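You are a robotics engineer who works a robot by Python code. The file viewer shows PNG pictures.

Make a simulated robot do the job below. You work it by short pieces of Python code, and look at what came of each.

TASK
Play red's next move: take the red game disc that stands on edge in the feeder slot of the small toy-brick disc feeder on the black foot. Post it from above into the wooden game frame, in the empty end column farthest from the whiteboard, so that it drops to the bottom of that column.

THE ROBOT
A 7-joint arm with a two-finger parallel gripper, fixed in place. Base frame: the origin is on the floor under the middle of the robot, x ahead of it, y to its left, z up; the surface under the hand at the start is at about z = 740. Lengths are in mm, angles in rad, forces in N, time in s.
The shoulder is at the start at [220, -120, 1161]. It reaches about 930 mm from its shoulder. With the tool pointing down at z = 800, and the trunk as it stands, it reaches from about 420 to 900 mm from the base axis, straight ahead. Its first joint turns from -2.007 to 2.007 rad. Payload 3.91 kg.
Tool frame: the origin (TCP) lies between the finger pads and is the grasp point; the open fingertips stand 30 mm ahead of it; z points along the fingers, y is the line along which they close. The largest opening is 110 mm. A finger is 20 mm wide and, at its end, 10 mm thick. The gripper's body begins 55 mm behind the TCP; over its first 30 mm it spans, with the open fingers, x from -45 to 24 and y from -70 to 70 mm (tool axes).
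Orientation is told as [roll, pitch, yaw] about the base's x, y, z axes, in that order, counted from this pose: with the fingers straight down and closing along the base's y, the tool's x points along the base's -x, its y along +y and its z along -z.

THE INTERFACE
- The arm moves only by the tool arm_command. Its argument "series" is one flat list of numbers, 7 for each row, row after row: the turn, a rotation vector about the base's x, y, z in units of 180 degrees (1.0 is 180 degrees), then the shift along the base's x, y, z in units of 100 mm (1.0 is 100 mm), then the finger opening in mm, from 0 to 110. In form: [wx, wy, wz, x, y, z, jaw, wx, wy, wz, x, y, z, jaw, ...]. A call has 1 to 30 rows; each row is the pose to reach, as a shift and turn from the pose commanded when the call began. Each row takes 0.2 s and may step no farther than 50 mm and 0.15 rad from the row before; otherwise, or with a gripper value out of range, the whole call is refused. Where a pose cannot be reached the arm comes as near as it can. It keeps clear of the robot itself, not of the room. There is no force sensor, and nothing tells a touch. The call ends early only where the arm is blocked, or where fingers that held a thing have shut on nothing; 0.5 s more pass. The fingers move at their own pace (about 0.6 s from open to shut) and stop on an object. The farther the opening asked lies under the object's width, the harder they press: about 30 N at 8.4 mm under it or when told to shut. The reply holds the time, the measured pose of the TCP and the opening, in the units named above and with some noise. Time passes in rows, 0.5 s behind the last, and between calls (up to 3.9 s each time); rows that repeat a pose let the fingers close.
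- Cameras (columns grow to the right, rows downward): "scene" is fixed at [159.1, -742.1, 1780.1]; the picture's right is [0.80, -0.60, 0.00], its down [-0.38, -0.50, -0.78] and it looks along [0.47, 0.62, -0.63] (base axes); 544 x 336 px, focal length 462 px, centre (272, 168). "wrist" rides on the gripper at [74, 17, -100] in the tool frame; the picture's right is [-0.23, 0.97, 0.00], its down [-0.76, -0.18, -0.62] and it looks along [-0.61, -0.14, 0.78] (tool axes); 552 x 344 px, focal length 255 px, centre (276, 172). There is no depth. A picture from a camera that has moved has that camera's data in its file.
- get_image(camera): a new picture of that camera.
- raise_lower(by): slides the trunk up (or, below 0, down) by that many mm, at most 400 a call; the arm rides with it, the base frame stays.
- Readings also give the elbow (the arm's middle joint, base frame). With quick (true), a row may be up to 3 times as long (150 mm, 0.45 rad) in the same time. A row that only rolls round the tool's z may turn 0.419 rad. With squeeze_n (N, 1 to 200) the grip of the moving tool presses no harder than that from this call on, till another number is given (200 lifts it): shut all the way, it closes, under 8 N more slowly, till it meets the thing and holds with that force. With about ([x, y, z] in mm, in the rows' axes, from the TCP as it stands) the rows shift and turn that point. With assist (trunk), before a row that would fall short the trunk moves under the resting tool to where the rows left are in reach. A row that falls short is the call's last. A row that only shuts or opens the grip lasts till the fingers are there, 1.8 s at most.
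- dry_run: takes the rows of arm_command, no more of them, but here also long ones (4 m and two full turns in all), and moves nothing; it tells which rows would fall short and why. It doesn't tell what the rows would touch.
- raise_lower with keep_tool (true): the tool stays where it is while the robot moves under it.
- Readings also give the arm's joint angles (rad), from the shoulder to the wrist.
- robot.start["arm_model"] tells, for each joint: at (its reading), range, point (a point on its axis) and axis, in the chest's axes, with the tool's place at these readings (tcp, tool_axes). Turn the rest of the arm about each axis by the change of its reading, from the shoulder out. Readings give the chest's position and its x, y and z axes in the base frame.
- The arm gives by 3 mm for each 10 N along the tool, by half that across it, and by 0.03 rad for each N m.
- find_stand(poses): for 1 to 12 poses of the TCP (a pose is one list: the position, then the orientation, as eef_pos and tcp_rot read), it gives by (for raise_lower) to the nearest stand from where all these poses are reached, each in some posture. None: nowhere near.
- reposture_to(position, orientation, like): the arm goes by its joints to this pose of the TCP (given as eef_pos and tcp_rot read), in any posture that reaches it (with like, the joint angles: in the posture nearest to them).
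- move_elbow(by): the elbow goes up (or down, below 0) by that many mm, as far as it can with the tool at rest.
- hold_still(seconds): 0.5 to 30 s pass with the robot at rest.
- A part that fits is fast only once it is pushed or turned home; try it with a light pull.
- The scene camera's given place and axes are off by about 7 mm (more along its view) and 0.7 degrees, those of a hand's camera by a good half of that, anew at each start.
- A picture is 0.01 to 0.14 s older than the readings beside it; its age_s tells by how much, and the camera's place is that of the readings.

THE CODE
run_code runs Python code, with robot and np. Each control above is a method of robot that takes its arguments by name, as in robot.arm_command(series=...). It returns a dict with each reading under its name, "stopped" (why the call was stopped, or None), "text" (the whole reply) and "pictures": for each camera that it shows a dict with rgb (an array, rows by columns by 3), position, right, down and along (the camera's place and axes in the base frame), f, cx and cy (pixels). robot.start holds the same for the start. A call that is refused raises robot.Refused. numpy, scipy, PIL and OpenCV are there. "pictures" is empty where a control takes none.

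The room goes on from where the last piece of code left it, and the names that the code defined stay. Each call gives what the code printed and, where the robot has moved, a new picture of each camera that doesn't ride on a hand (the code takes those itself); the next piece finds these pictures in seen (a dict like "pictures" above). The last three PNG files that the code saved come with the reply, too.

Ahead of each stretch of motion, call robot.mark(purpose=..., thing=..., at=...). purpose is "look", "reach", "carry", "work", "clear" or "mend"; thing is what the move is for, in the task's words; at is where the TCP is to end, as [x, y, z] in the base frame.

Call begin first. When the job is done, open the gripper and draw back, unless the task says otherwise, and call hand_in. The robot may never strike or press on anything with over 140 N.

Request:
begin()

```text
The code runs in /workdir/runs/start0.
t: 0.0
eef_pos: [632.4, 214.2, 1183.0]
tcp_rot: [0.002, 0.002, 0.0]
opening: 110.1
joint angles: [-0.583, 0.464, 0.147, 1.511, -0.07, 1.173, 0.74]
elbow: [389.1, -0.8, 1487.8]
trunk travel left (down, up): [-736.0, 254.0]
chest position: [221.0, 0.5, 1161.2]
chest axes: [[1.0, 0.0, -0.0009], [0.0, 1.0, 0.0001], [0.0009, -0.0001, 1.0]]
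at 0 s; pictures: scene
```

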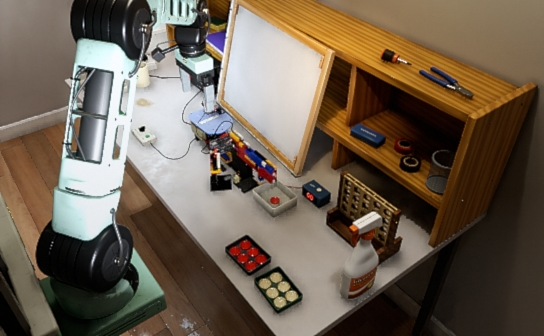

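```python
from PIL import Image
import json
print({k:v for k,v in robot.start.items() if k not in('pictures',)})
s=robot.get_image(camera='scene'); w=robot.get_image(camera='wrist')
print(w['text'])
S=s['pictures']['scene']; W=w['pictures']['wrist']
print({k:v for k,v in S.items() if k!='rgb'}); print({k:v for k,v in W.items() if k!='rgb'})
def save(p,name,box=None,k=3):
    im=Image.fromarray(np.asarray(p['rgb']).astype('uint8'))
    if box: im=im.crop(box)
    im=im.resize((im.width*k,im.height*k),Image.BICUBIC); im.save(name)
save(S,'s.png'); save(W,'w.png'); save(S,'s2.png',(180,100,420,320),5)
```

```text
{'stopped': None, 'text': 't: 0.0\neef_pos: [632.4, 214.2, 1183.0]\ntcp_rot: [0.002, 0.002, 0.0]\nopening: 110.1\njoint angles: [-0.583, 0.464, 0.147, 1.511, -0.07, 1.173, 0.74]\nelbow: [389.1, -0.8, 1487.8]\ntrunk travel left (down, up): [-736.0, 254.0]\nchest position: [221.0, 0.5, 1161.2]\nchest axes: [[1.0, 0.0, -0.0009], [0.0, 1.0, 0.0001], [0.0009, -0.0001, 1.0]]', 't': 0.0, 'eef_pos': [632.4, 214.2, 1183.0], 'tcp_rot': [0.002, 0.002, 0.0], 'opening': 110.1, 'joint angles': [-0.583, 0.464, 0.147, 1.511, -0.07, 1.173, 0.74], 'elbow': [389.1, -0.8, 1487.8], 'trunk travel left (down, up)': [-736.0, 254.0], 'chest position': [221.0, 0.5, 1161.2], 'chest axes': [[1.0, 0.0, -0.0009], [0.0, 1.0, 0.0001], [0.0009, -0.0001, 1.0]], 'arm_model': {'at': [-0.58242, 0.46391, 0.14591, 1.51058, -0.07034, 1.17234, 0.74002], 'range': [[-1.95477, 1.95477], [-0.31416, 2.70526], [-2.56563, 2.56563], [0.03491, 2.56563], [-2.86234, 2.86234], [-2.00713, 2.00713], [-3.00197, 3.00197]], 'point': [[-1.0, -119.9, -99.6], [-1.1, -119.9, 0.4], [41.6, -91.7, 102.8], [166.3, -2.9, 325.0], [252.6, 72.4, 318.0], [409.3, 215.5, 228.8], [409.3, 215.5, 158.8]], 'axis': [[0.0009, -0.0001, -1.0],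 [-0.55, 0.8352, -0.0006], [0.3728, 0.2461, 0.8947], [-0.6528, 0.7548, 0.0644], [0.6807, 0.6217, -0.3875], [-0.6745, 0.7383, -0.0004], [0.0007, 0.0001, -1.0]], 'slides': [False, False, False, False, False, False, False], 'tcp': [409.4, 215.5, 23.8], 'tool_axes': [[-1.0, -0.0003, -0.0007], [-0.0003, 1.0, 0.0001], [0.0007, 0.0001, -1.0]]}}
taken
{'position': array([ 159.1, -742.1, 1780.1]), 'right': array([ 0.7998, -0.6003,  0.    ]), 'down': array([-0.3776, -0.5031, -0.7773]), 'along': array([ 0.4666,  0.6217, -0.6291]), 'f': 461.6, 'cx': 272.0, 'cy': 168.0, 'age_s': 0.08}
{'position': array([ 559.1,  232.6, 1283.9]), 'right': array([2.262e-01, 9.741e-01, 5.000e-04]), 'down': array([ 0.7622, -0.1774,  0.6226]), 'along': array([ 0.6066, -0.1405, -0.7826]), 'f': 254.7, 'cx': 276.0, 'cy': 172.0, 'age_s': 0.07}
at 0 s; pictures: s.png, w.png, s2.png
```

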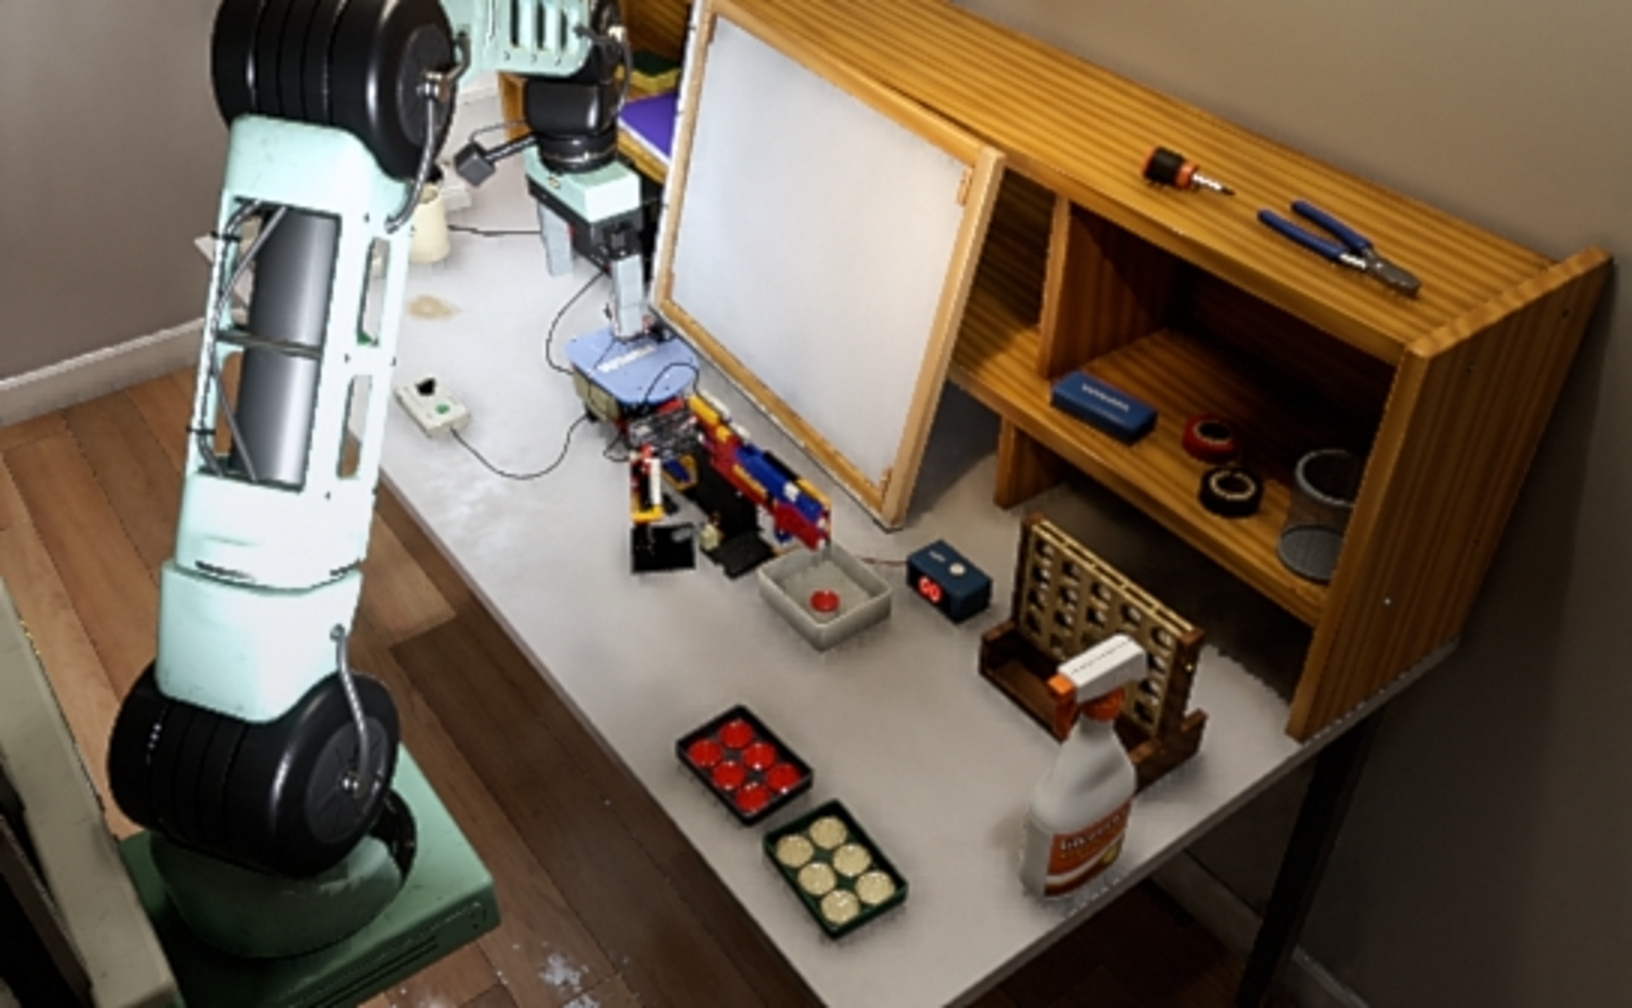

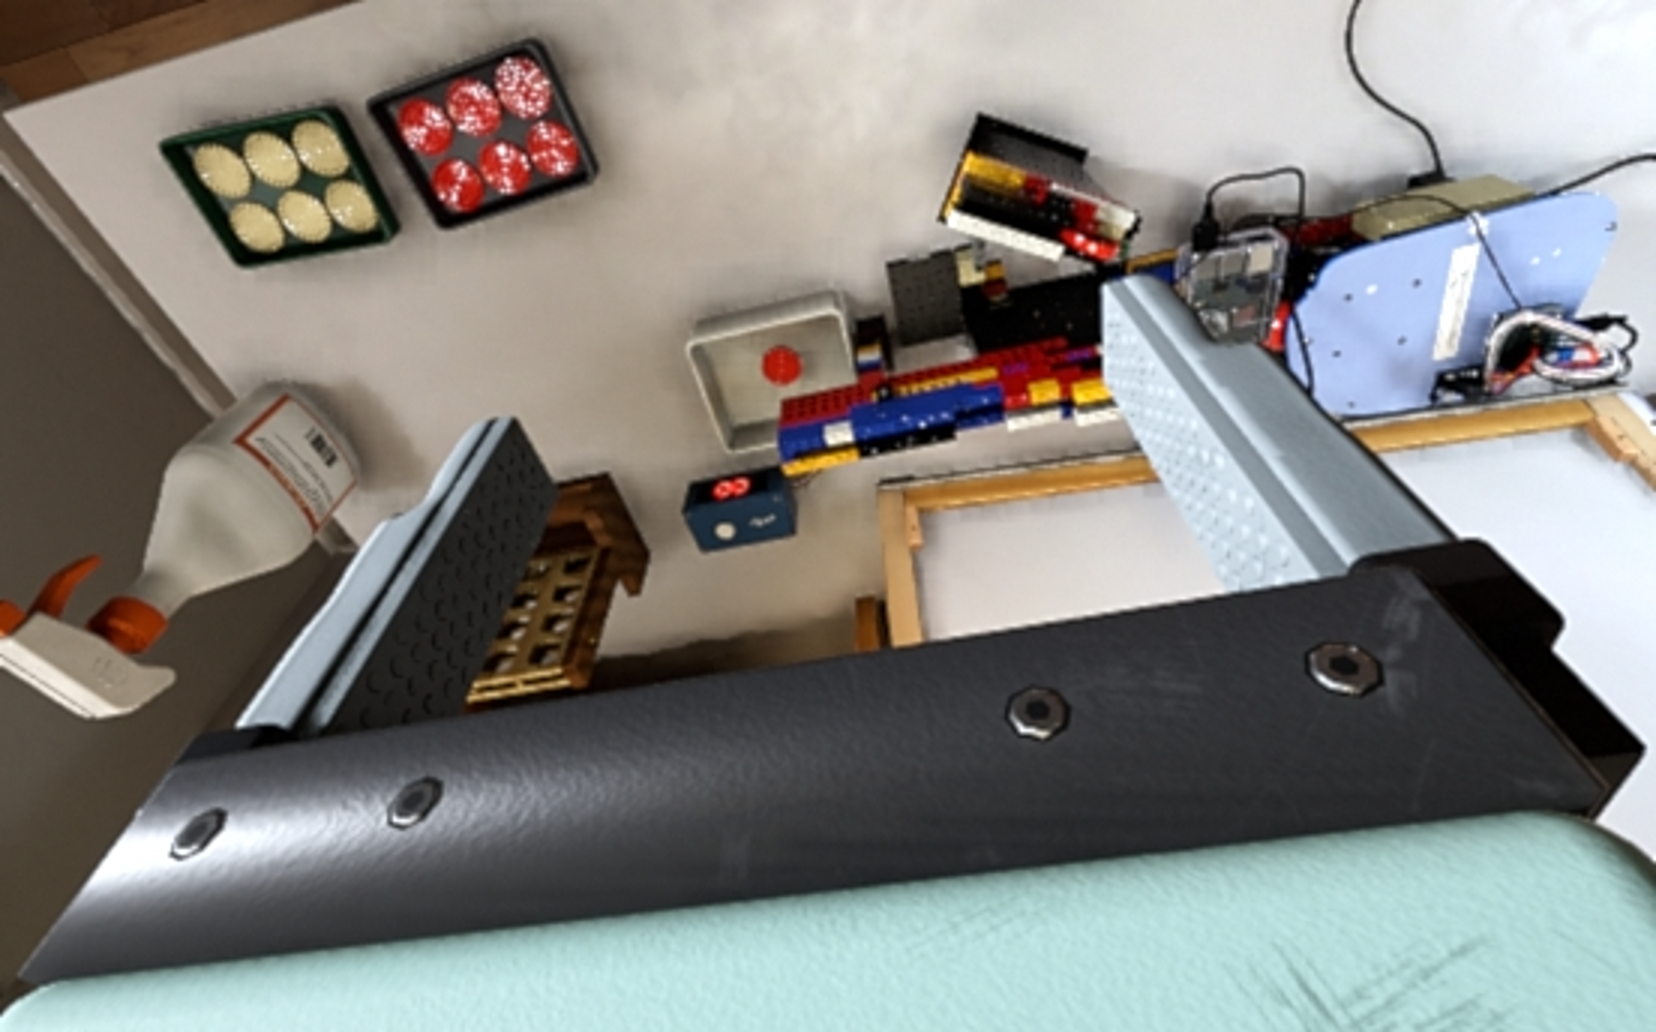

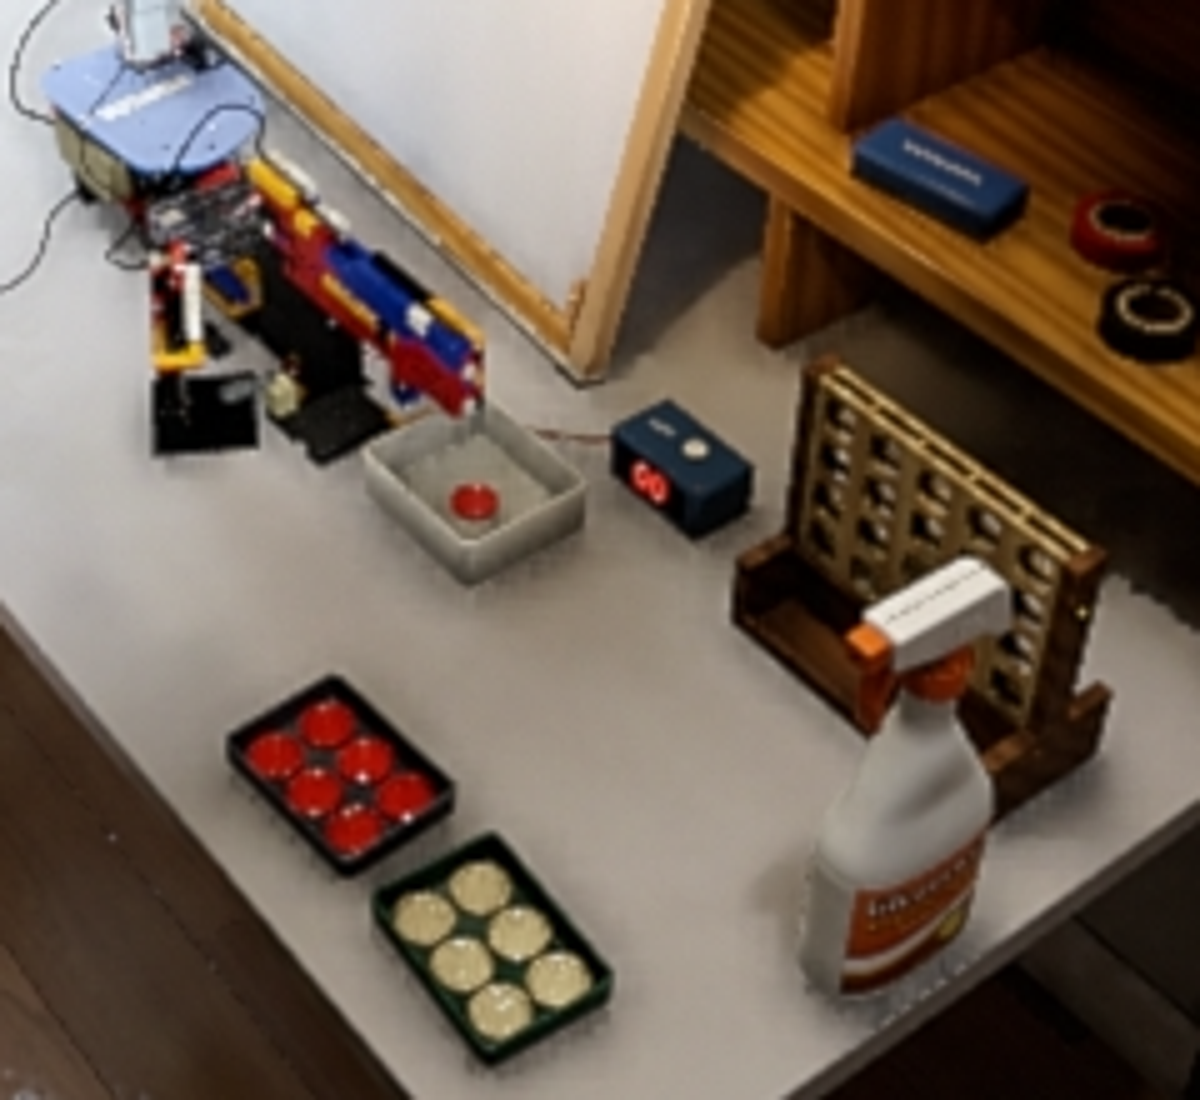

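```python
def grab(cam,n=6):
    ps=[robot.get_image(camera=cam)['pictures'][cam] for _ in range(n)]
    p=dict(ps[0]); p['rgb']=np.mean([np.asarray(q['rgb'],float) for q in ps],0)
    for k in('position','right','down','along'): p[k]=np.mean([q[k] for q in ps],0)
    return p
from PIL import ImageDraw
def zoom(p,name,box,k=10,gamma=1.0,pts=None,tick=10):
    a=np.clip(np.asarray(p['rgb'],float),0,255); a=255*(a/255)**gamma
    im=Image.fromarray(a.astype('uint8')).crop(box)
    im=im.resize((im.width*k,im.height*k),Image.BICUBIC); d=ImageDraw.Draw(im)
    for x in range(-(-box[0]//tick)*tick,box[2],tick):
        d.line([((x-box[0])*k,0),((x-box[0])*k,8)],fill=(0,255,255)); d.text(((x-box[0])*k+2,8),str(x),fill=(0,255,255))
    for y in range(-(-box[1]//tick)*tick,box[3],tick):
        d.line([(0,(y-box[1])*k),(8,(y-box[1])*k)],fill=(0,255,255)); d.text((10,(y-box[1])*k-4),str(y),fill=(0,255,255))
    if pts is not None:
        for u,v in pts:
            x,y=(u-box[0])*k,(v-box[1])*k; d.ellipse([x-2,y-2,x+2,y+2],fill=(0,255,0))
    im.save(name)
def ray(p,u,v):
    d=np.array(p['along'])+np.array(p['right'])*(u-p['cx'])/p['f']+np.array(p['down'])*(v-p['cy'])/p['f']
    return np.array(p['position'],float),d/np.linalg.norm(d)
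def onz(p,u,v,z):
    o,d=ray(p,u,v); return o+d*(z-o[2])/d[2]
def proj(p,X):
    r=np.array(X,float)-p['position']; z=r@p['along']
    return np.stack([p['cx']+p['f']*(r@p['right'])/z,p['cy']+p['f']*(r@p['down'])/z],-1)
def tri(*obs):
    A=np.zeros((3,3));b=np.zeros(3)
    for p,u,v in obs:
        o,d=ray(p,u,v);M=np.eye(3)-np.outer(d,d);A+=M;b+=M@o
    X=np.linalg.solve(A,b)
    return X.round(1),[ (proj(p,X)-[u,v]).round(1) for p,u,v in obs]
S0=grab('scene',10);W0=grab('wrist',10)
zoom(S0,'a.png',(195,130,275,205),14,0.7); zoom(W0,'b.png',(300,25,400,105),12,0.7); zoom(S0,'c.png',(315,160,415,270),10,0.6)
```

```text
at 0 s; pictures: a.png, b.png, c.png
```

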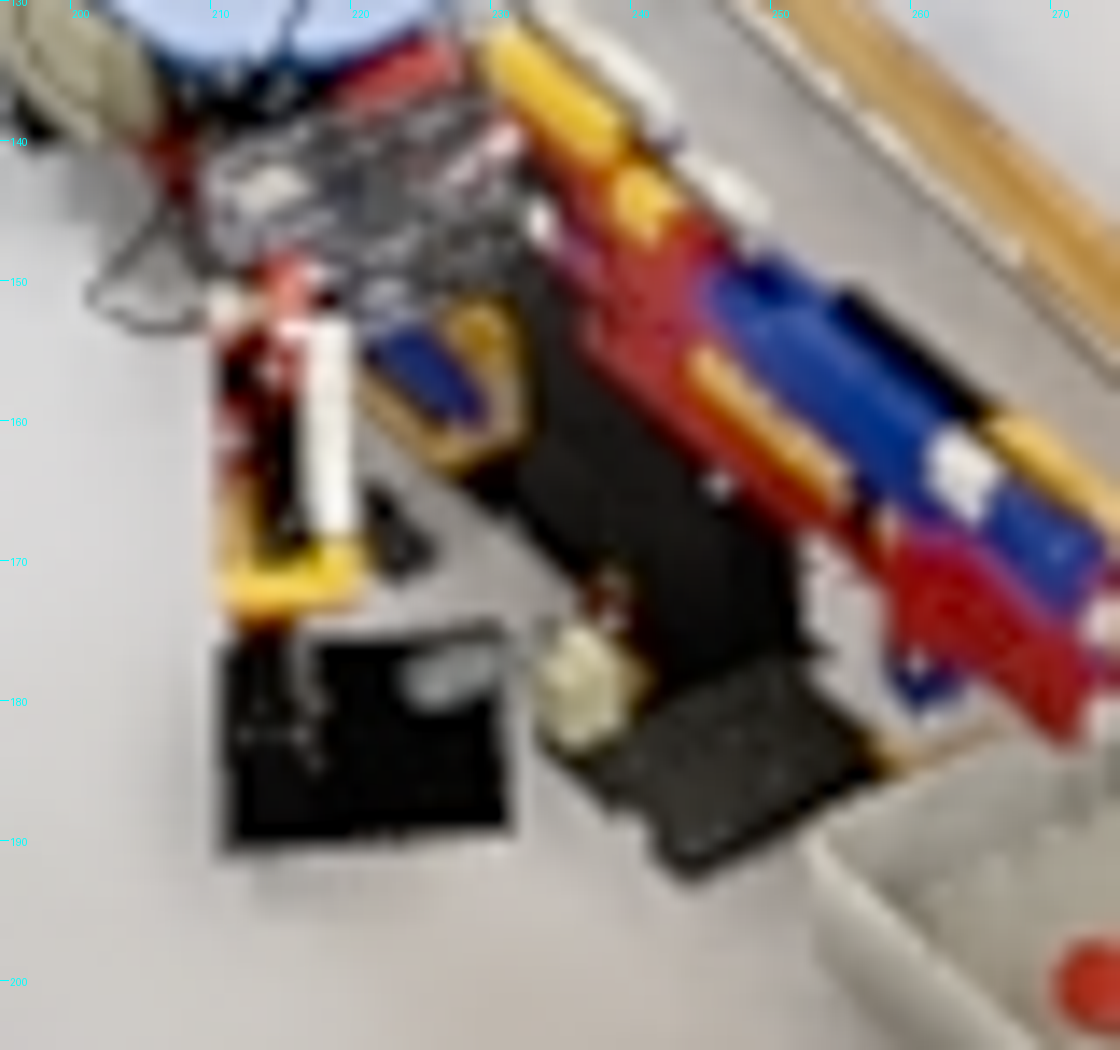

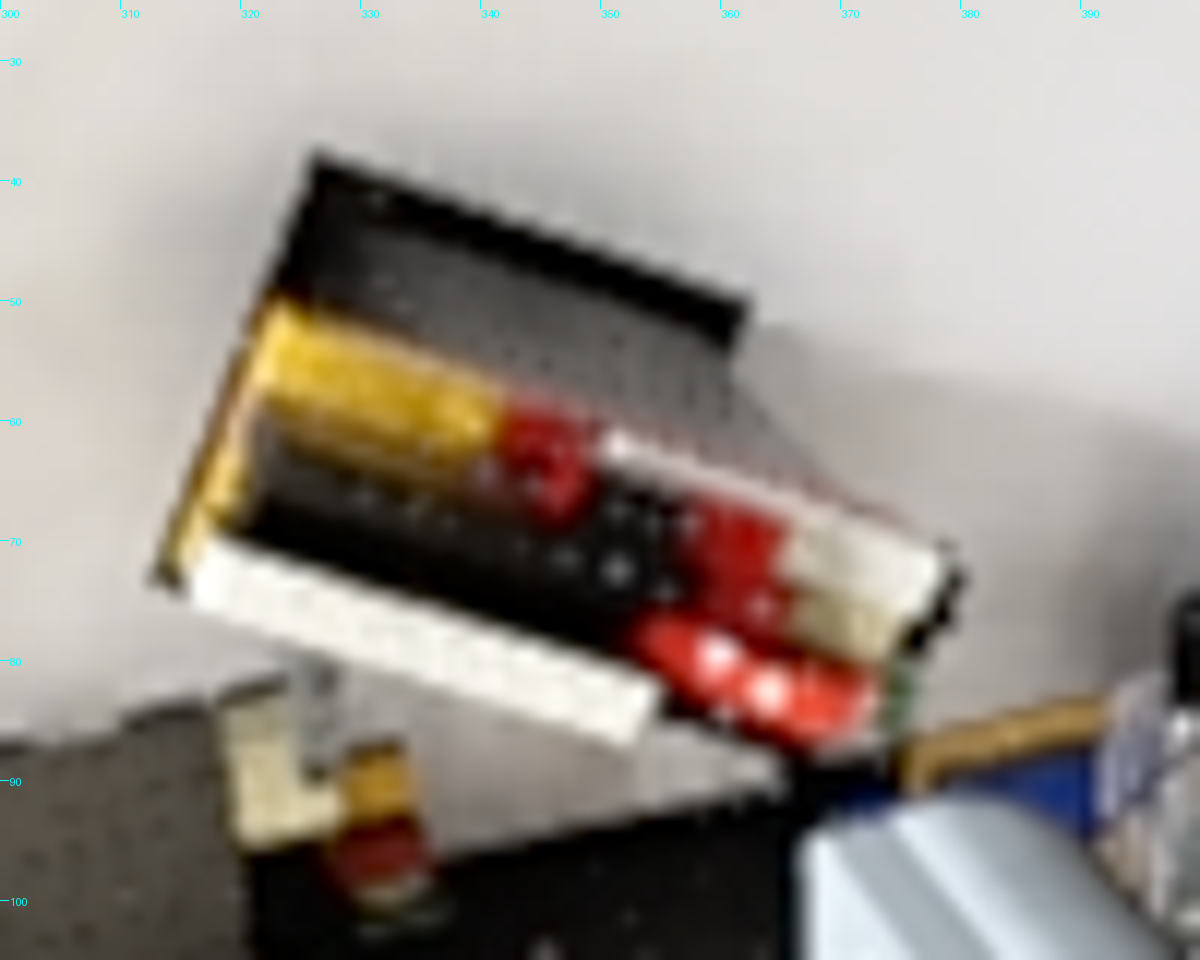

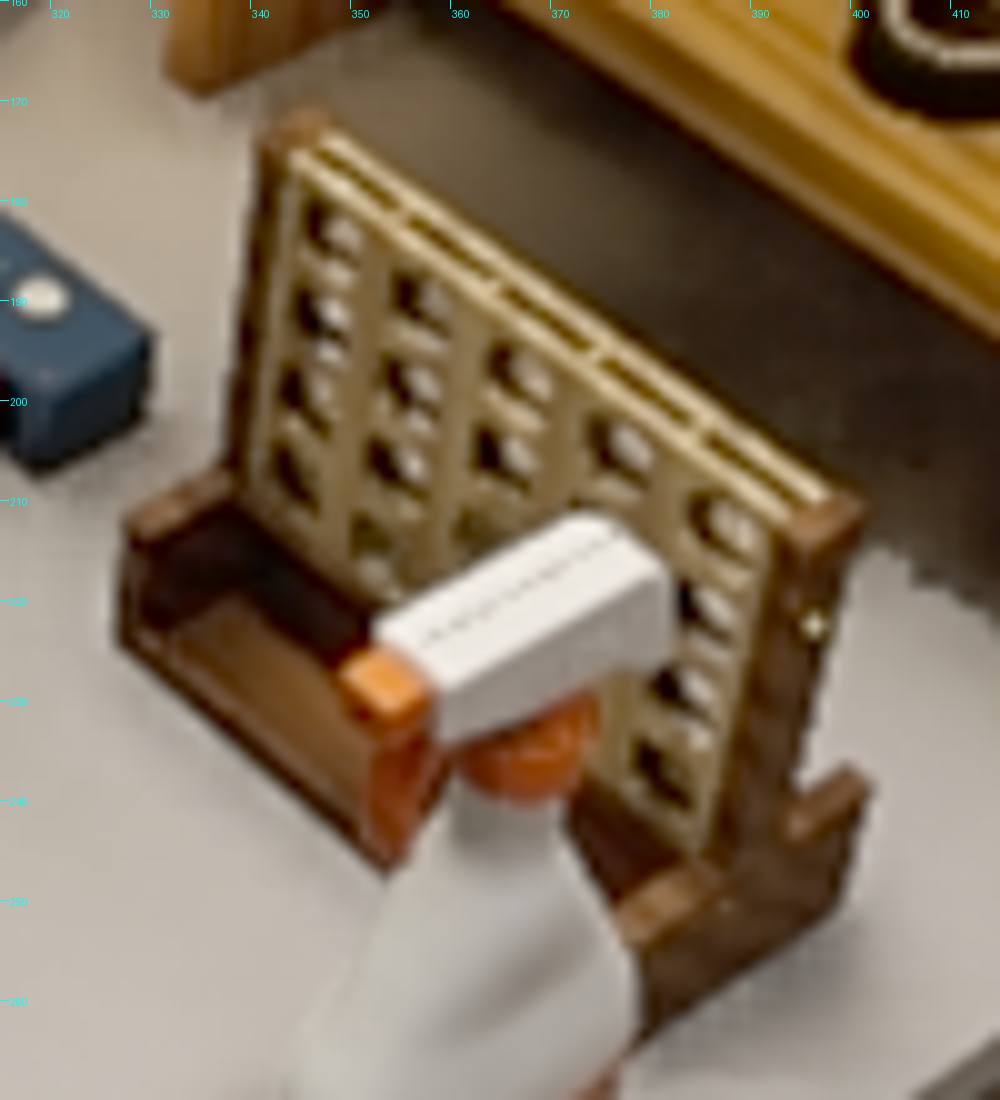

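```python
for n,a,b in [('tubdisc',(274.8,200.3),(260.5,121.8)),('disc',(215.5,150.5),(362.5,81.5)),('wnear',(218.5,168.5),(317.5,72.5)),('wfar',(218,153),(353.5,84.5)),('button',(319,189.8),(241.5,176.8)),('post',(344,173.5),(193,225)),('footcorner',(210.7,191),(326,37.5)),('ycorner',(210.5,173),(323,50)),
 ('red1',(235,251),(174.5,29)),('cream',(291.8,296),(85.5,76)),('wbcorner',(297,176),(293,161)),('framefoot',(327.2,212),(203,158.5))]:
    print(n,tri((S0,*a),(W0,*b)))
for z in (870,890,910,930):
    print(z,[onz(S0,u,v,z).round() for u,v in [(344,173.5),(397.5,212),(390,207)]])
for n,u,v in [('framefoot',326.5,224.5),('framefoot2',399,250.5),('bottle',357,290),('shelfside',432,246),('shelf mid',334,169),('wb',297,176)]: print(n,onz(S0,u,v,740).round())
zoom(W0,'b.png',(140,145,230,245),10,0.6)
```

```text
tubdisc (array([824.4, 134.6, 750.8]), [array([-1. ,  0.8]), array([0.1, 1.9])])
disc (array([732. , 335.1, 875.1]), [array([-1.3,  0.7]), array([-0.4,  3. ])])
wnear (array([704.1, 268.6, 858.2]), [array([-0.4,  0.2]), array([-0.1,  1. ])])
wfar (array([733.8, 321.6, 872.7]), [array([-1. ,  0.6]), array([-0.2,  2.5])])
button (array([942.8,  54.7, 789.4]), [array([-0.8,  1. ]), array([0.2, 1.6])])
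post (array([944.6, -42.1, 922.6]), [array([-0.4,  0.6]), array([0.2, 1. ])])
footcorner (array([681.9, 300.8, 750.8]), [array([-1. ,  0.4]), array([-0.3,  2.2])])
ycorner (array([678.7, 282.4, 842.2]), [array([-1.1,  0.5]), array([-0.4,  2.7])])
red1 (array([602.9,  31.1, 754.5]), [array([-0.8,  0.3]), array([0.2, 1.6])])
cream (array([ 639.1, -186.9,  752.8]), [array([-0.6,  0.3]), array([0.2, 0.9])])
wbcorner (array([958.4, 187. , 747.6]), [array([-1.5,  1.6]), array([0.4, 2.8])])
framefoot (array([891.1, -29.5, 774.8]), [array([-3.8,  3.7]), array([0.8, 6.5])])
870 [array([996.,   2., 870.]), array([ 998., -211.,  870.]), array([ 996., -184.,  870.])]
890 [array([977., -14., 890.]), array([ 979., -222.,  890.]), array([ 978., -197.,  890.])]
910 [array([959., -31., 910.]), array([ 961., -234.,  910.]), array([ 960., -209.,  910.])]
930 [array([941., -47., 930.]), array([ 943., -246.,  930.]), array([ 941., -221.,  930.])]
framefoot [898. -39. 740.]
framefoot2 [ 998. -246.  740.]
bottle [ 800. -271.  740.]
shelfside [1089. -293.  740.]
shelf mid [1104.  148.  740.]
wb [974. 197. 740.]
at 0 s; pictures: b.png
```

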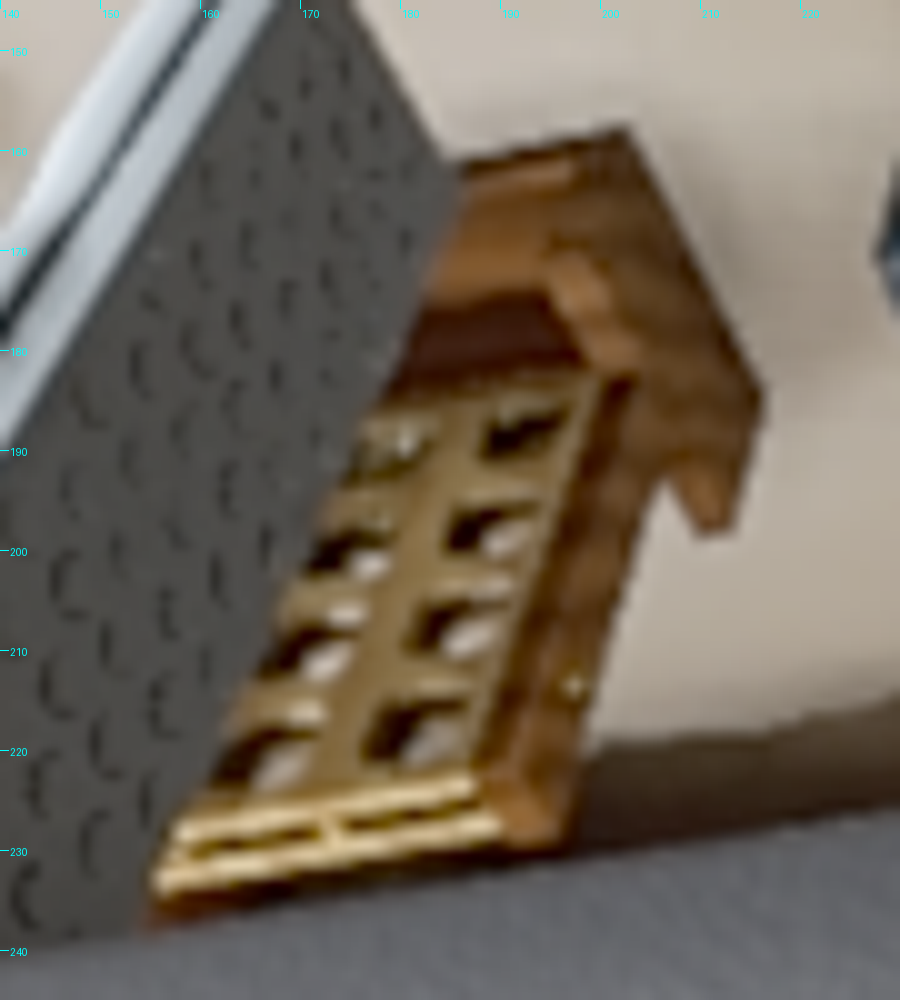

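```python
from scipy.spatial.transform import Rotation as Rot, Slerp
R0=np.diag([-1.,1,-1])
def Rof(rpy): return Rot.from_euler('xyz',rpy)
for x in (930,940,947,955):
  for yaw in (np.pi/2,-np.pi/2):
    r=robot.find_stand(poses=[[x,-215,960,0,0,yaw]]); print(x,yaw,r['text'])
print(robot.find_stand(poses=[[732,335,890,0,0,1.05]])['text'])
p0=np.array([632.4,214.2,1183.0])
def row(p,rot,jaw,pc,rc): return list((rot*rc.inv()).as_rotvec()/np.pi)+list((np.array(p)-pc)/100)+[jaw]
print(robot.dry_run(series=row([732,335,990],Rof([0,0,1.05]),40,p0,Rof([0,0,0]))+row([732,335,890],Rof([0,0,1.05]),40,p0,Rof([0,0,0]))+row([732,335,1000],Rof([0,0,1.05]),40,p0,Rof([0,0,0]))+row([900,-100,1020],Rof([0,0,1.57]),40,p0,Rof([0,0,0]))+row([947,-215,960],Rof([0,0,1.57]),40,p0,Rof([0,0,0])))['text'])
m=robot.start['arm_model'];P=np.array(m['point']);print(np.linalg.norm(P[3]-P[1]),np.linalg.norm(P[5]-P[3]),np.linalg.norm(P[5]-m['tcp']))
print('bottle top',tri((S0,366,220),(W0,25,228)))
print('blue',tri((S0,189,116),(W0,537,67)))
```

```text
930 1.5707963267948966 by: None
930 -1.5707963267948966 by: None
940 1.5707963267948966 by: None
940 -1.5707963267948966 by: None
947 1.5707963267948966 by: None
947 -1.5707963267948966 by: None
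955 1.5707963267948966 by: None
955 -1.5707963267948966 by: None
by: -100.0
would fall short: row 5 (row 5: the arm is stretched; short by 16.0 mm and 0.0 rad; no clear posture reaches the last pose from here; it does with the tool turned by [0.0, -0.524, 0.0] rad about the base axes; with assist the robot looks for a place from which the rows are in reach)
383.5060886087729 340.5906634069701 205.00002439024246
bottle top (array([ 797.2, -261.4, 1002.9]), [array([ 0.3, -0.4]), array([-0.1, -0.7])])
blue (array([795.6, 641.2, 827.3]), [array([-1.5,  0.6]), array([-1.7,  3.6])])
at 0 s; pictures: scene
```

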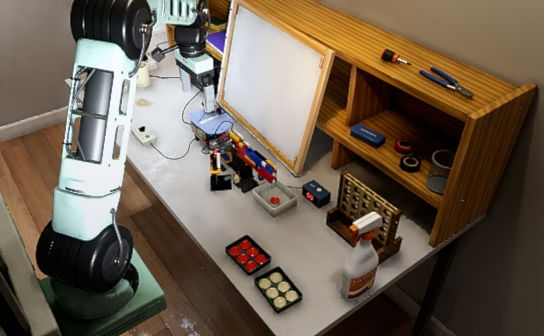

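```python
cmd={'p':np.array([632.4,214.2,1183.0]),'r':Rof([0,0,0]),'j':110.}
last={}
def send(poses,**kw):
    ser=[]
    for p,r,j in poses: ser+=row(p,r,j,cmd['p'],cmd['r'])
    res=robot.arm_command(series=[float(x) for x in ser],**kw)
    cmd['p'],cmd['r'],cmd['j']=np.array(poses[-1][0],float),poses[-1][1],poses[-1][2]
    last.clear();last.update(res)
    print(res['text']); print('cmd',cmd['p'].round(1),cmd['r'].as_euler('xyz').round(3),'stopped',res['stopped'])
    return res
def seg(p,rot,j=None,n=None,v=30,w=0.10,start=None):
    p0_,r0_,j0_=start or (cmd['p'],cmd['r'],cmd['j'])
    p=np.array(p,float); j=j0_ if j is None else j
    dr=(rot*r0_.inv()).as_rotvec()
    n=n or int(max(2,np.ceil(np.linalg.norm(p-p0_)/v),np.ceil(np.linalg.norm(dr)/w)))
    out=[]
    for i in range(1,n+1):
        t=i/n; s=0.4*t+0.6*(3*t*t-2*t**3)
        out.append((p0_+(p-p0_)*s,Rot.from_rotvec(dr*s)*r0_,j))
    return out
robot.mark(purpose='reach',thing='red game disc in the feeder slot',at=[732,335,890])
send(seg([695,300,1030],Rof([0,0,0.65]),80))
W1=grab('wrist',8)
save(W1,'w.png'); print(proj(W1,[732,335,870]))
```

```text
t: 2.6
eef_pos: [692.1, 300.7, 1030.7]
tcp_rot: [0.0, 0.005, 0.651]
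opening: 79.9
joint angles: [-0.595, 0.902, 0.253, 1.203, -0.227, 1.066, 0.215]
elbow: [480.0, 69.5, 1368.7]
joints allow a turn about the tool's z of: [3.316, -3.665]
trunk travel left (down, up): [-736.0, 254.0]
chest position: [221.1, 0.7, 1161.1]
chest axes: [[1.0, 0.0, -0.001], [0.0, 1.0, -0.0001], [0.001, 0.0001, 1.0]]
cmd [ 695.  300. 1030.] [0.   0.   0.65] stopped None
[288.97368837 112.14577069]
at 3 s; pictures: scene, w.png
```

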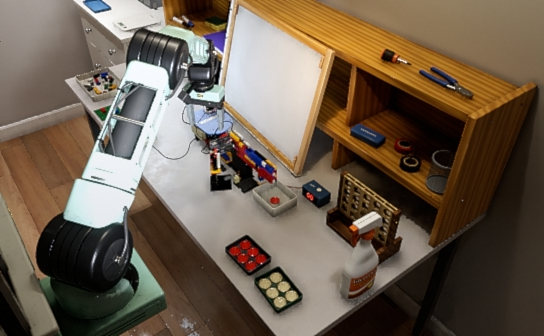

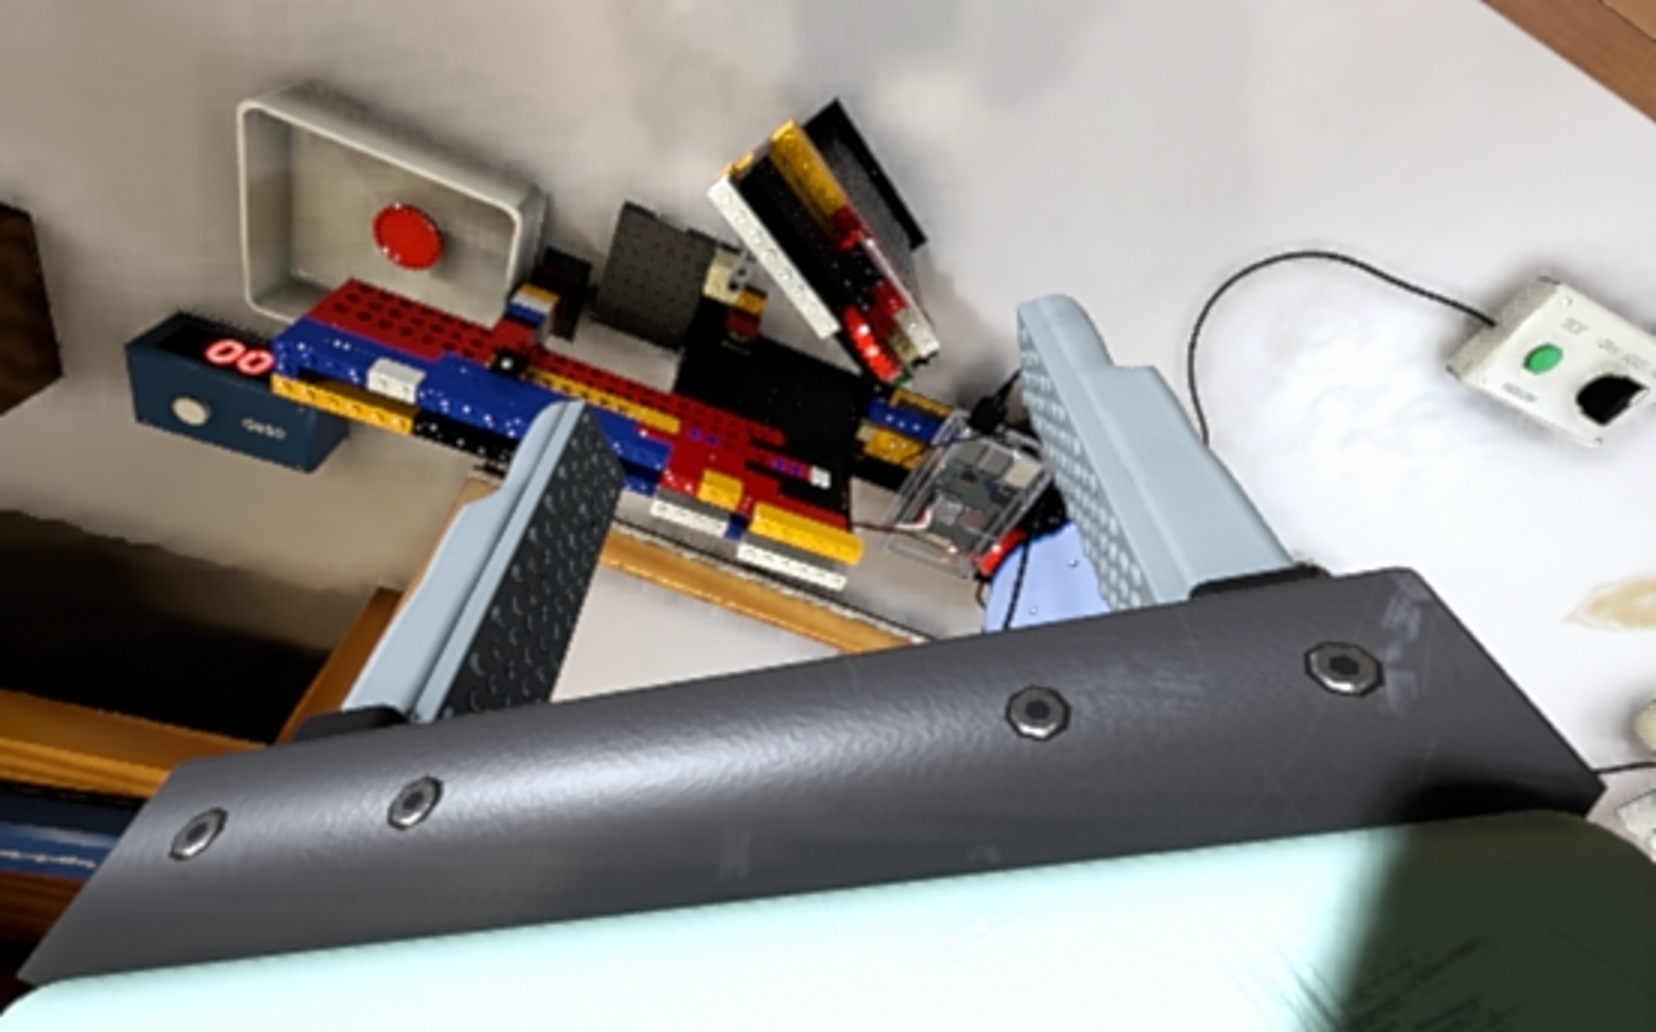

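```python
zoom(W1,'a.png',(225,25,325,140),10,0.65)
zoom(W1,'b.png',(265,85,320,135),20,0.65,tick=5)
print({k:v for k,v in W1.items() if k!='rgb'})
print(robot.get_image(camera='wrist').keys())
```

```text
{'position': array([ 625.4,  271.6, 1131. ]), 'right': array([-4.082e-01,  9.129e-01,  2.000e-04]), 'down': array([0.7146, 0.3193, 0.6224]), 'along': array([ 0.5682,  0.2541, -0.7827]), 'f': 254.7, 'cx': 276.0, 'cy': 172.0, 'age_s': 0.081}
dict_keys(['stopped', 'text', 'taken', 'pictures'])
at 3 s; pictures: a.png, b.png
```

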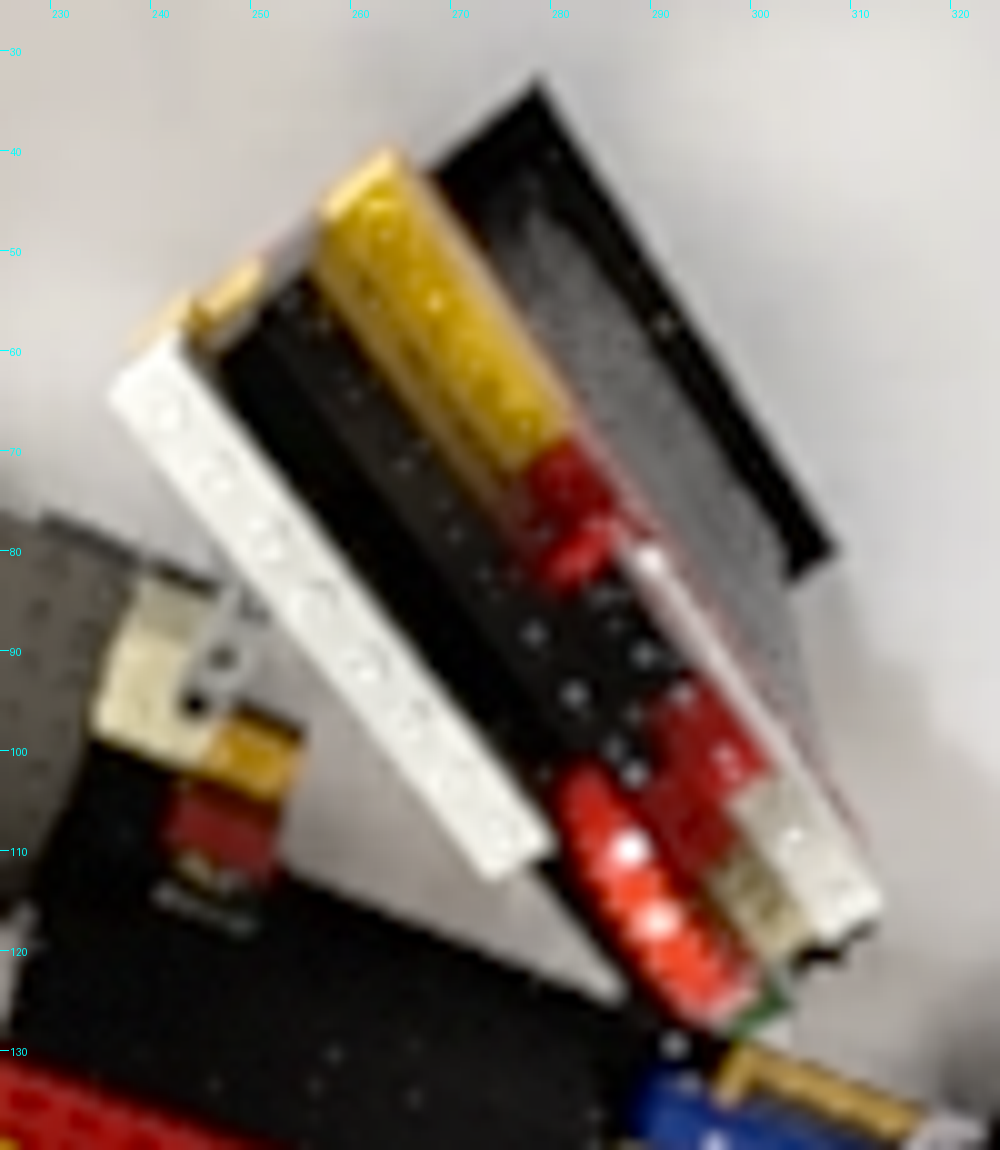

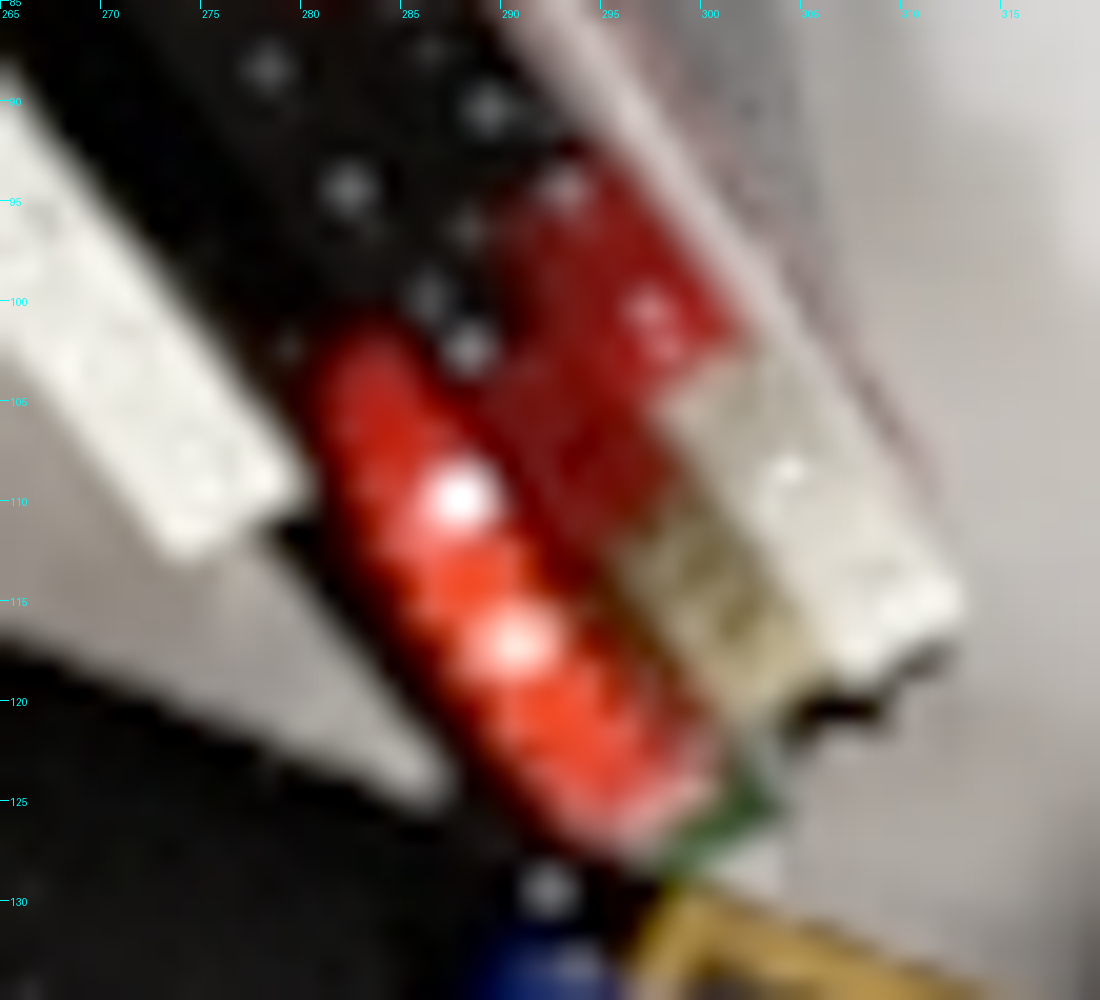

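```python
for n,a,b in [('wfr',(355.7,82),(280.3,109.5)),('wfl',(352.5,87.2),(274,113.2)),('wnl',(315.3,75.3),(235.8,64.5)),('wnr',(318,69.3),(242,58.5)),('tan_out',(378.5,71.5),(313.3,115)),('tan_in',(376,76.5),(308,119)),('tan2',(374,80.5),(303,121.5)),('foot1',(326,37.3),(278.8,32.3)),('foot2',(362.7,50),(308.7,80)),('disc',(362.5,81.5),(290,115)),('discnear',(352.5,77.5),(282.7,101)),('discfar',(372.5,85.5),(298,126.5)),('green',(374.5,83),(301.5,126)),('ycorner',(323,49.7),(264,39.7)),('tub',(260.5,121.8),(136,78.7)),('button',(241.5,176.8),(63.5,136.8))]:
    print(n,tri((W0,*a),(W1,*b)))
for i in range(4):
    q=robot.get_image(camera='wrist')['pictures']['wrist'];print(q['position'],q['along'])
```

```text
wfr (array([678.3, 298.3, 996.9]), [array([0.7, 1.9]), array([ 0.6, -4.2])])
wfl (array([699.2, 302.9, 958.7]), [array([0.8, 1.2]), array([-0.2, -2.6])])
wnl (array([714.4, 265.4, 842. ]), [array([-0.2,  1.6]), array([ 1.3, -2. ])])
wnr (array([702.8, 270. , 851.4]), [array([-0.4,  1.9]), array([ 1.8, -2.2])])
tan_out (array([752.8, 388.5, 788. ]), [array([0.4, 1.1]), array([ 0.2, -1.5])])
tan_in (array([737.5, 365.4, 847.4]), [array([0.1, 1.4]), array([ 0.7, -1.7])])
tan2 (array([737.6, 357.6, 860.9]), [array([-0.2,  1.2]), array([ 1. , -1.3])])
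foot1 (array([690.1, 307. , 700.8]), [array([-0.6,  0.7]), array([ 1.1, -0.3])])
foot2 (array([764.9, 410.6, 585.6]), [array([-0.2,  0. ]), array([0.1, 0.1])])
disc (array([ 432.3,  154.9, 1592.4]), [array([-0.2,  0. ]), array([0.1, 0. ])])
discnear (array([784.6, 356.8, 703.3]), [array([-0.3,  0.5]), array([ 0.6, -0.4])])
discfar (array([703.8, 327. , 955.1]), [array([-0.9,  1.2]), array([ 2.1, -0.9])])
green (array([702.7, 330.1, 952.9]), [array([-1. ,  1.7]), array([ 2.5, -1.5])])
ycorner (array([689.2, 287.2, 793.9]), [array([-0.9,  1.5]), array([ 2.1, -1.1])])
tub (array([818.3, 137.3, 758.9]), [array([0.4, 1. ]), array([ 0.1, -1.6])])
button (array([934.4,  59. , 796.9]), [array([0.5, 0.7]), array([-0.4, -1.4])])
[ 625.4  271.6 1131. ] [ 0.5682  0.2541 -0.7827]
[ 625.4  271.6 1131. ] [ 0.5682  0.2541 -0.7827]
[ 625.4  271.6 1131. ] [ 0.5682  0.2541 -0.7827]
[ 625.4  271.6 1131. ] [ 0.5682  0.2541 -0.7827]
at 3 s; pictures: none, as the robot has not moved
```

```python
a=onz(W1,278.8,32.3,748);b=onz(W1,308.7,80,748);print(a,b,np.degrees(np.arctan2(*(b-a)[1::-1])))
a=onz(W0,326,37.3,748);b=onz(W0,362.7,50,748);print(a,b,np.degrees(np.arctan2(*(b-a)[1::-1])))
print(tri((S0,215.5,150.5),(W1,290,115)))
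S1=grab('scene',8)
send(seg([732,335,950],Rof([0,0,1.05]),50))
W2=grab('wrist',8);S2=grab('scene',8)
save(W2,'w.png'); print(proj(W2,[732,335,870]))
```

```text
[683.9236732  301.92561249 748.        ] [723.35481239 368.90749379 748.        ] 59.51537322911386
[678.59877504 302.27393192 748.        ] [717.04982702 369.49825079 748.        ] 60.23125167502912
(array([735. , 336. , 874.6]), [array([-0.6,  0.3]), array([-1.2,  1.7])])
t: 4.0
eef_pos: [731.2, 335.4, 952.5]
tcp_rot: [-0.001, -0.002, 1.047]
opening: 50.1
joint angles: [-0.606, 1.176, 0.312, 0.887, -0.325, 1.115, -0.173]
elbow: [517.2, 95.8, 1273.9]
joints allow a turn about the tool's z of: [3.491, -2.967]
trunk travel left (down, up): [-736.0, 254.0]
chest position: [221.2, 0.8, 1161.2]
chest axes: [[1.0, 0.0, -0.0011], [0.0, 1.0, -0.0002], [0.0011, 0.0002, 1.0]]
cmd [732. 335. 950.] [0.   0.   1.05] stopped None
[274.83387671  97.46356883]
at 4 s; pictures: scene, w.png
```

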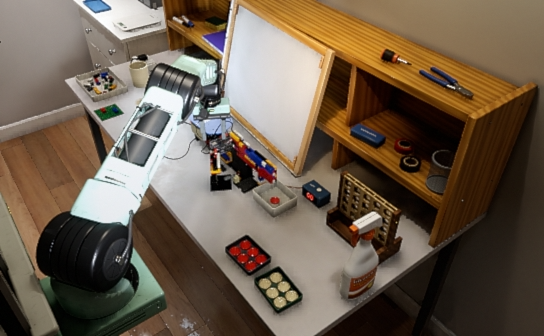

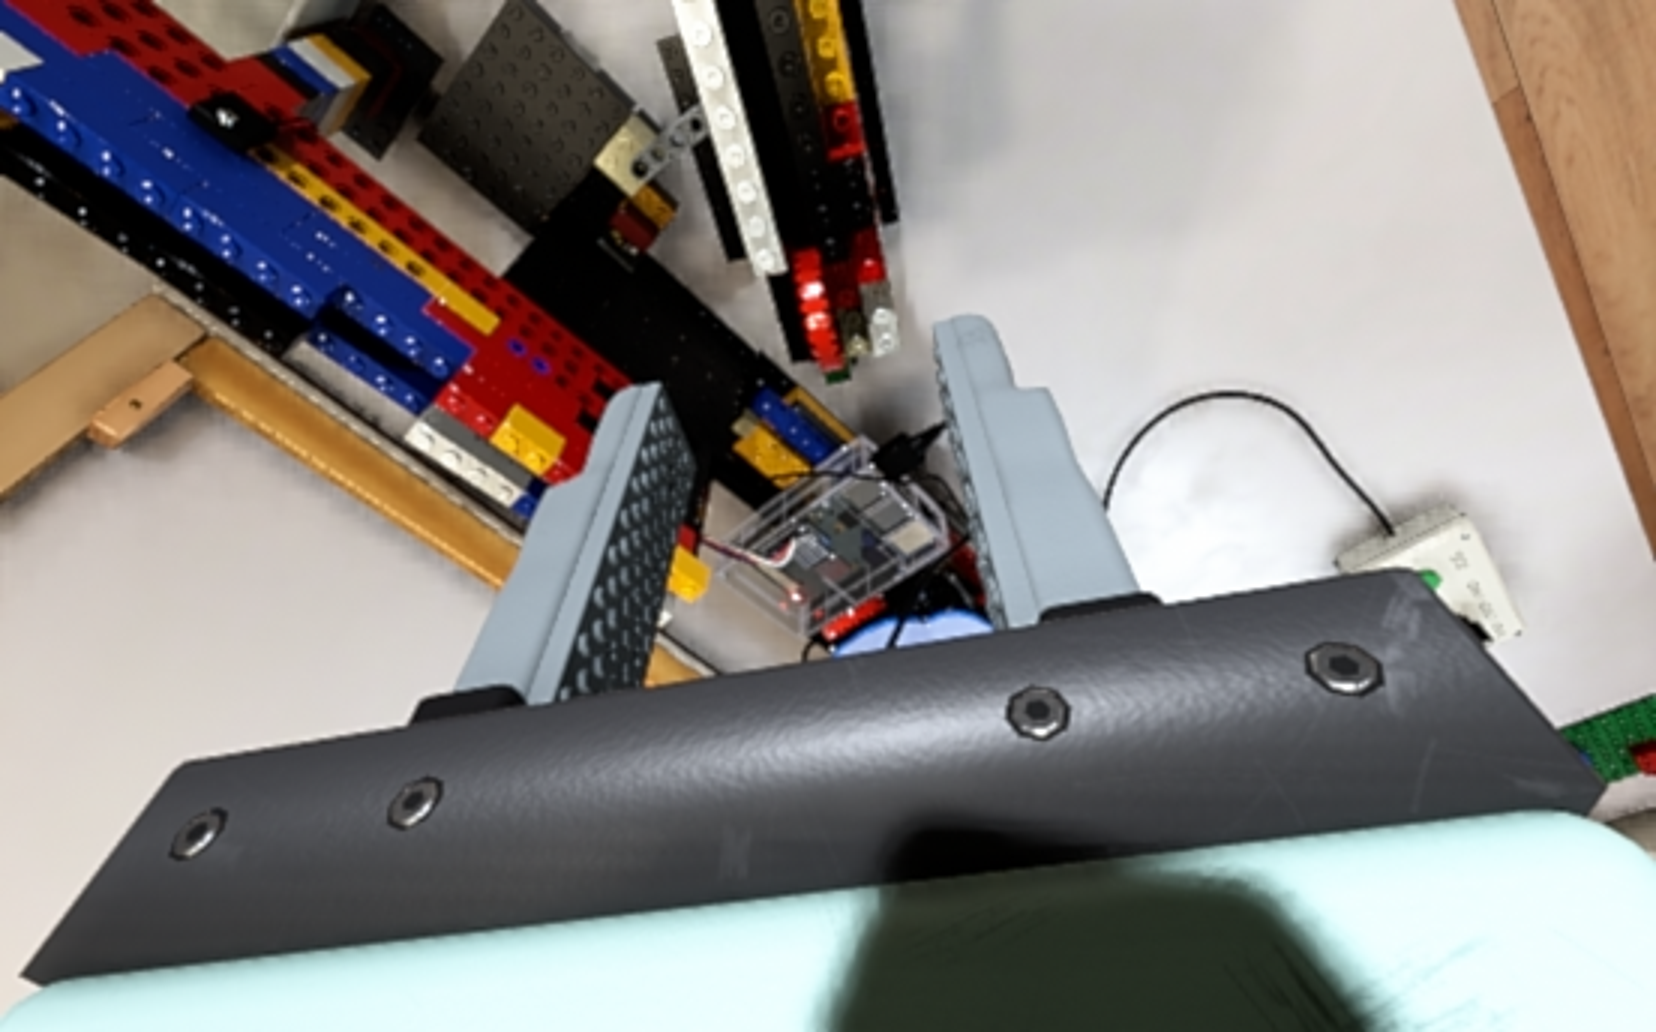

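```python
zoom(W2,'a.png',(215,0,335,135),8,0.55)
zoom(W2,'b.png',(245,70,310,135),16,0.6,tick=5)
zoom(S2,'c.png',(185,110,255,200),12,0.7,tick=5)
print({k:v for k,v in W2.items() if k!='rgb'})
```

```text
{'position': array([ 679.9,  281.1, 1053.3]), 'right': array([-0.7299,  0.6836, -0.0017]), 'down': array([0.5338, 0.5715, 0.6232]), 'along': array([ 0.427 ,  0.4539, -0.782 ]), 'f': 254.7, 'cx': 276.0, 'cy': 172.0, 'age_s': 0.072}
at 4 s; pictures: a.png, b.png, c.png
```

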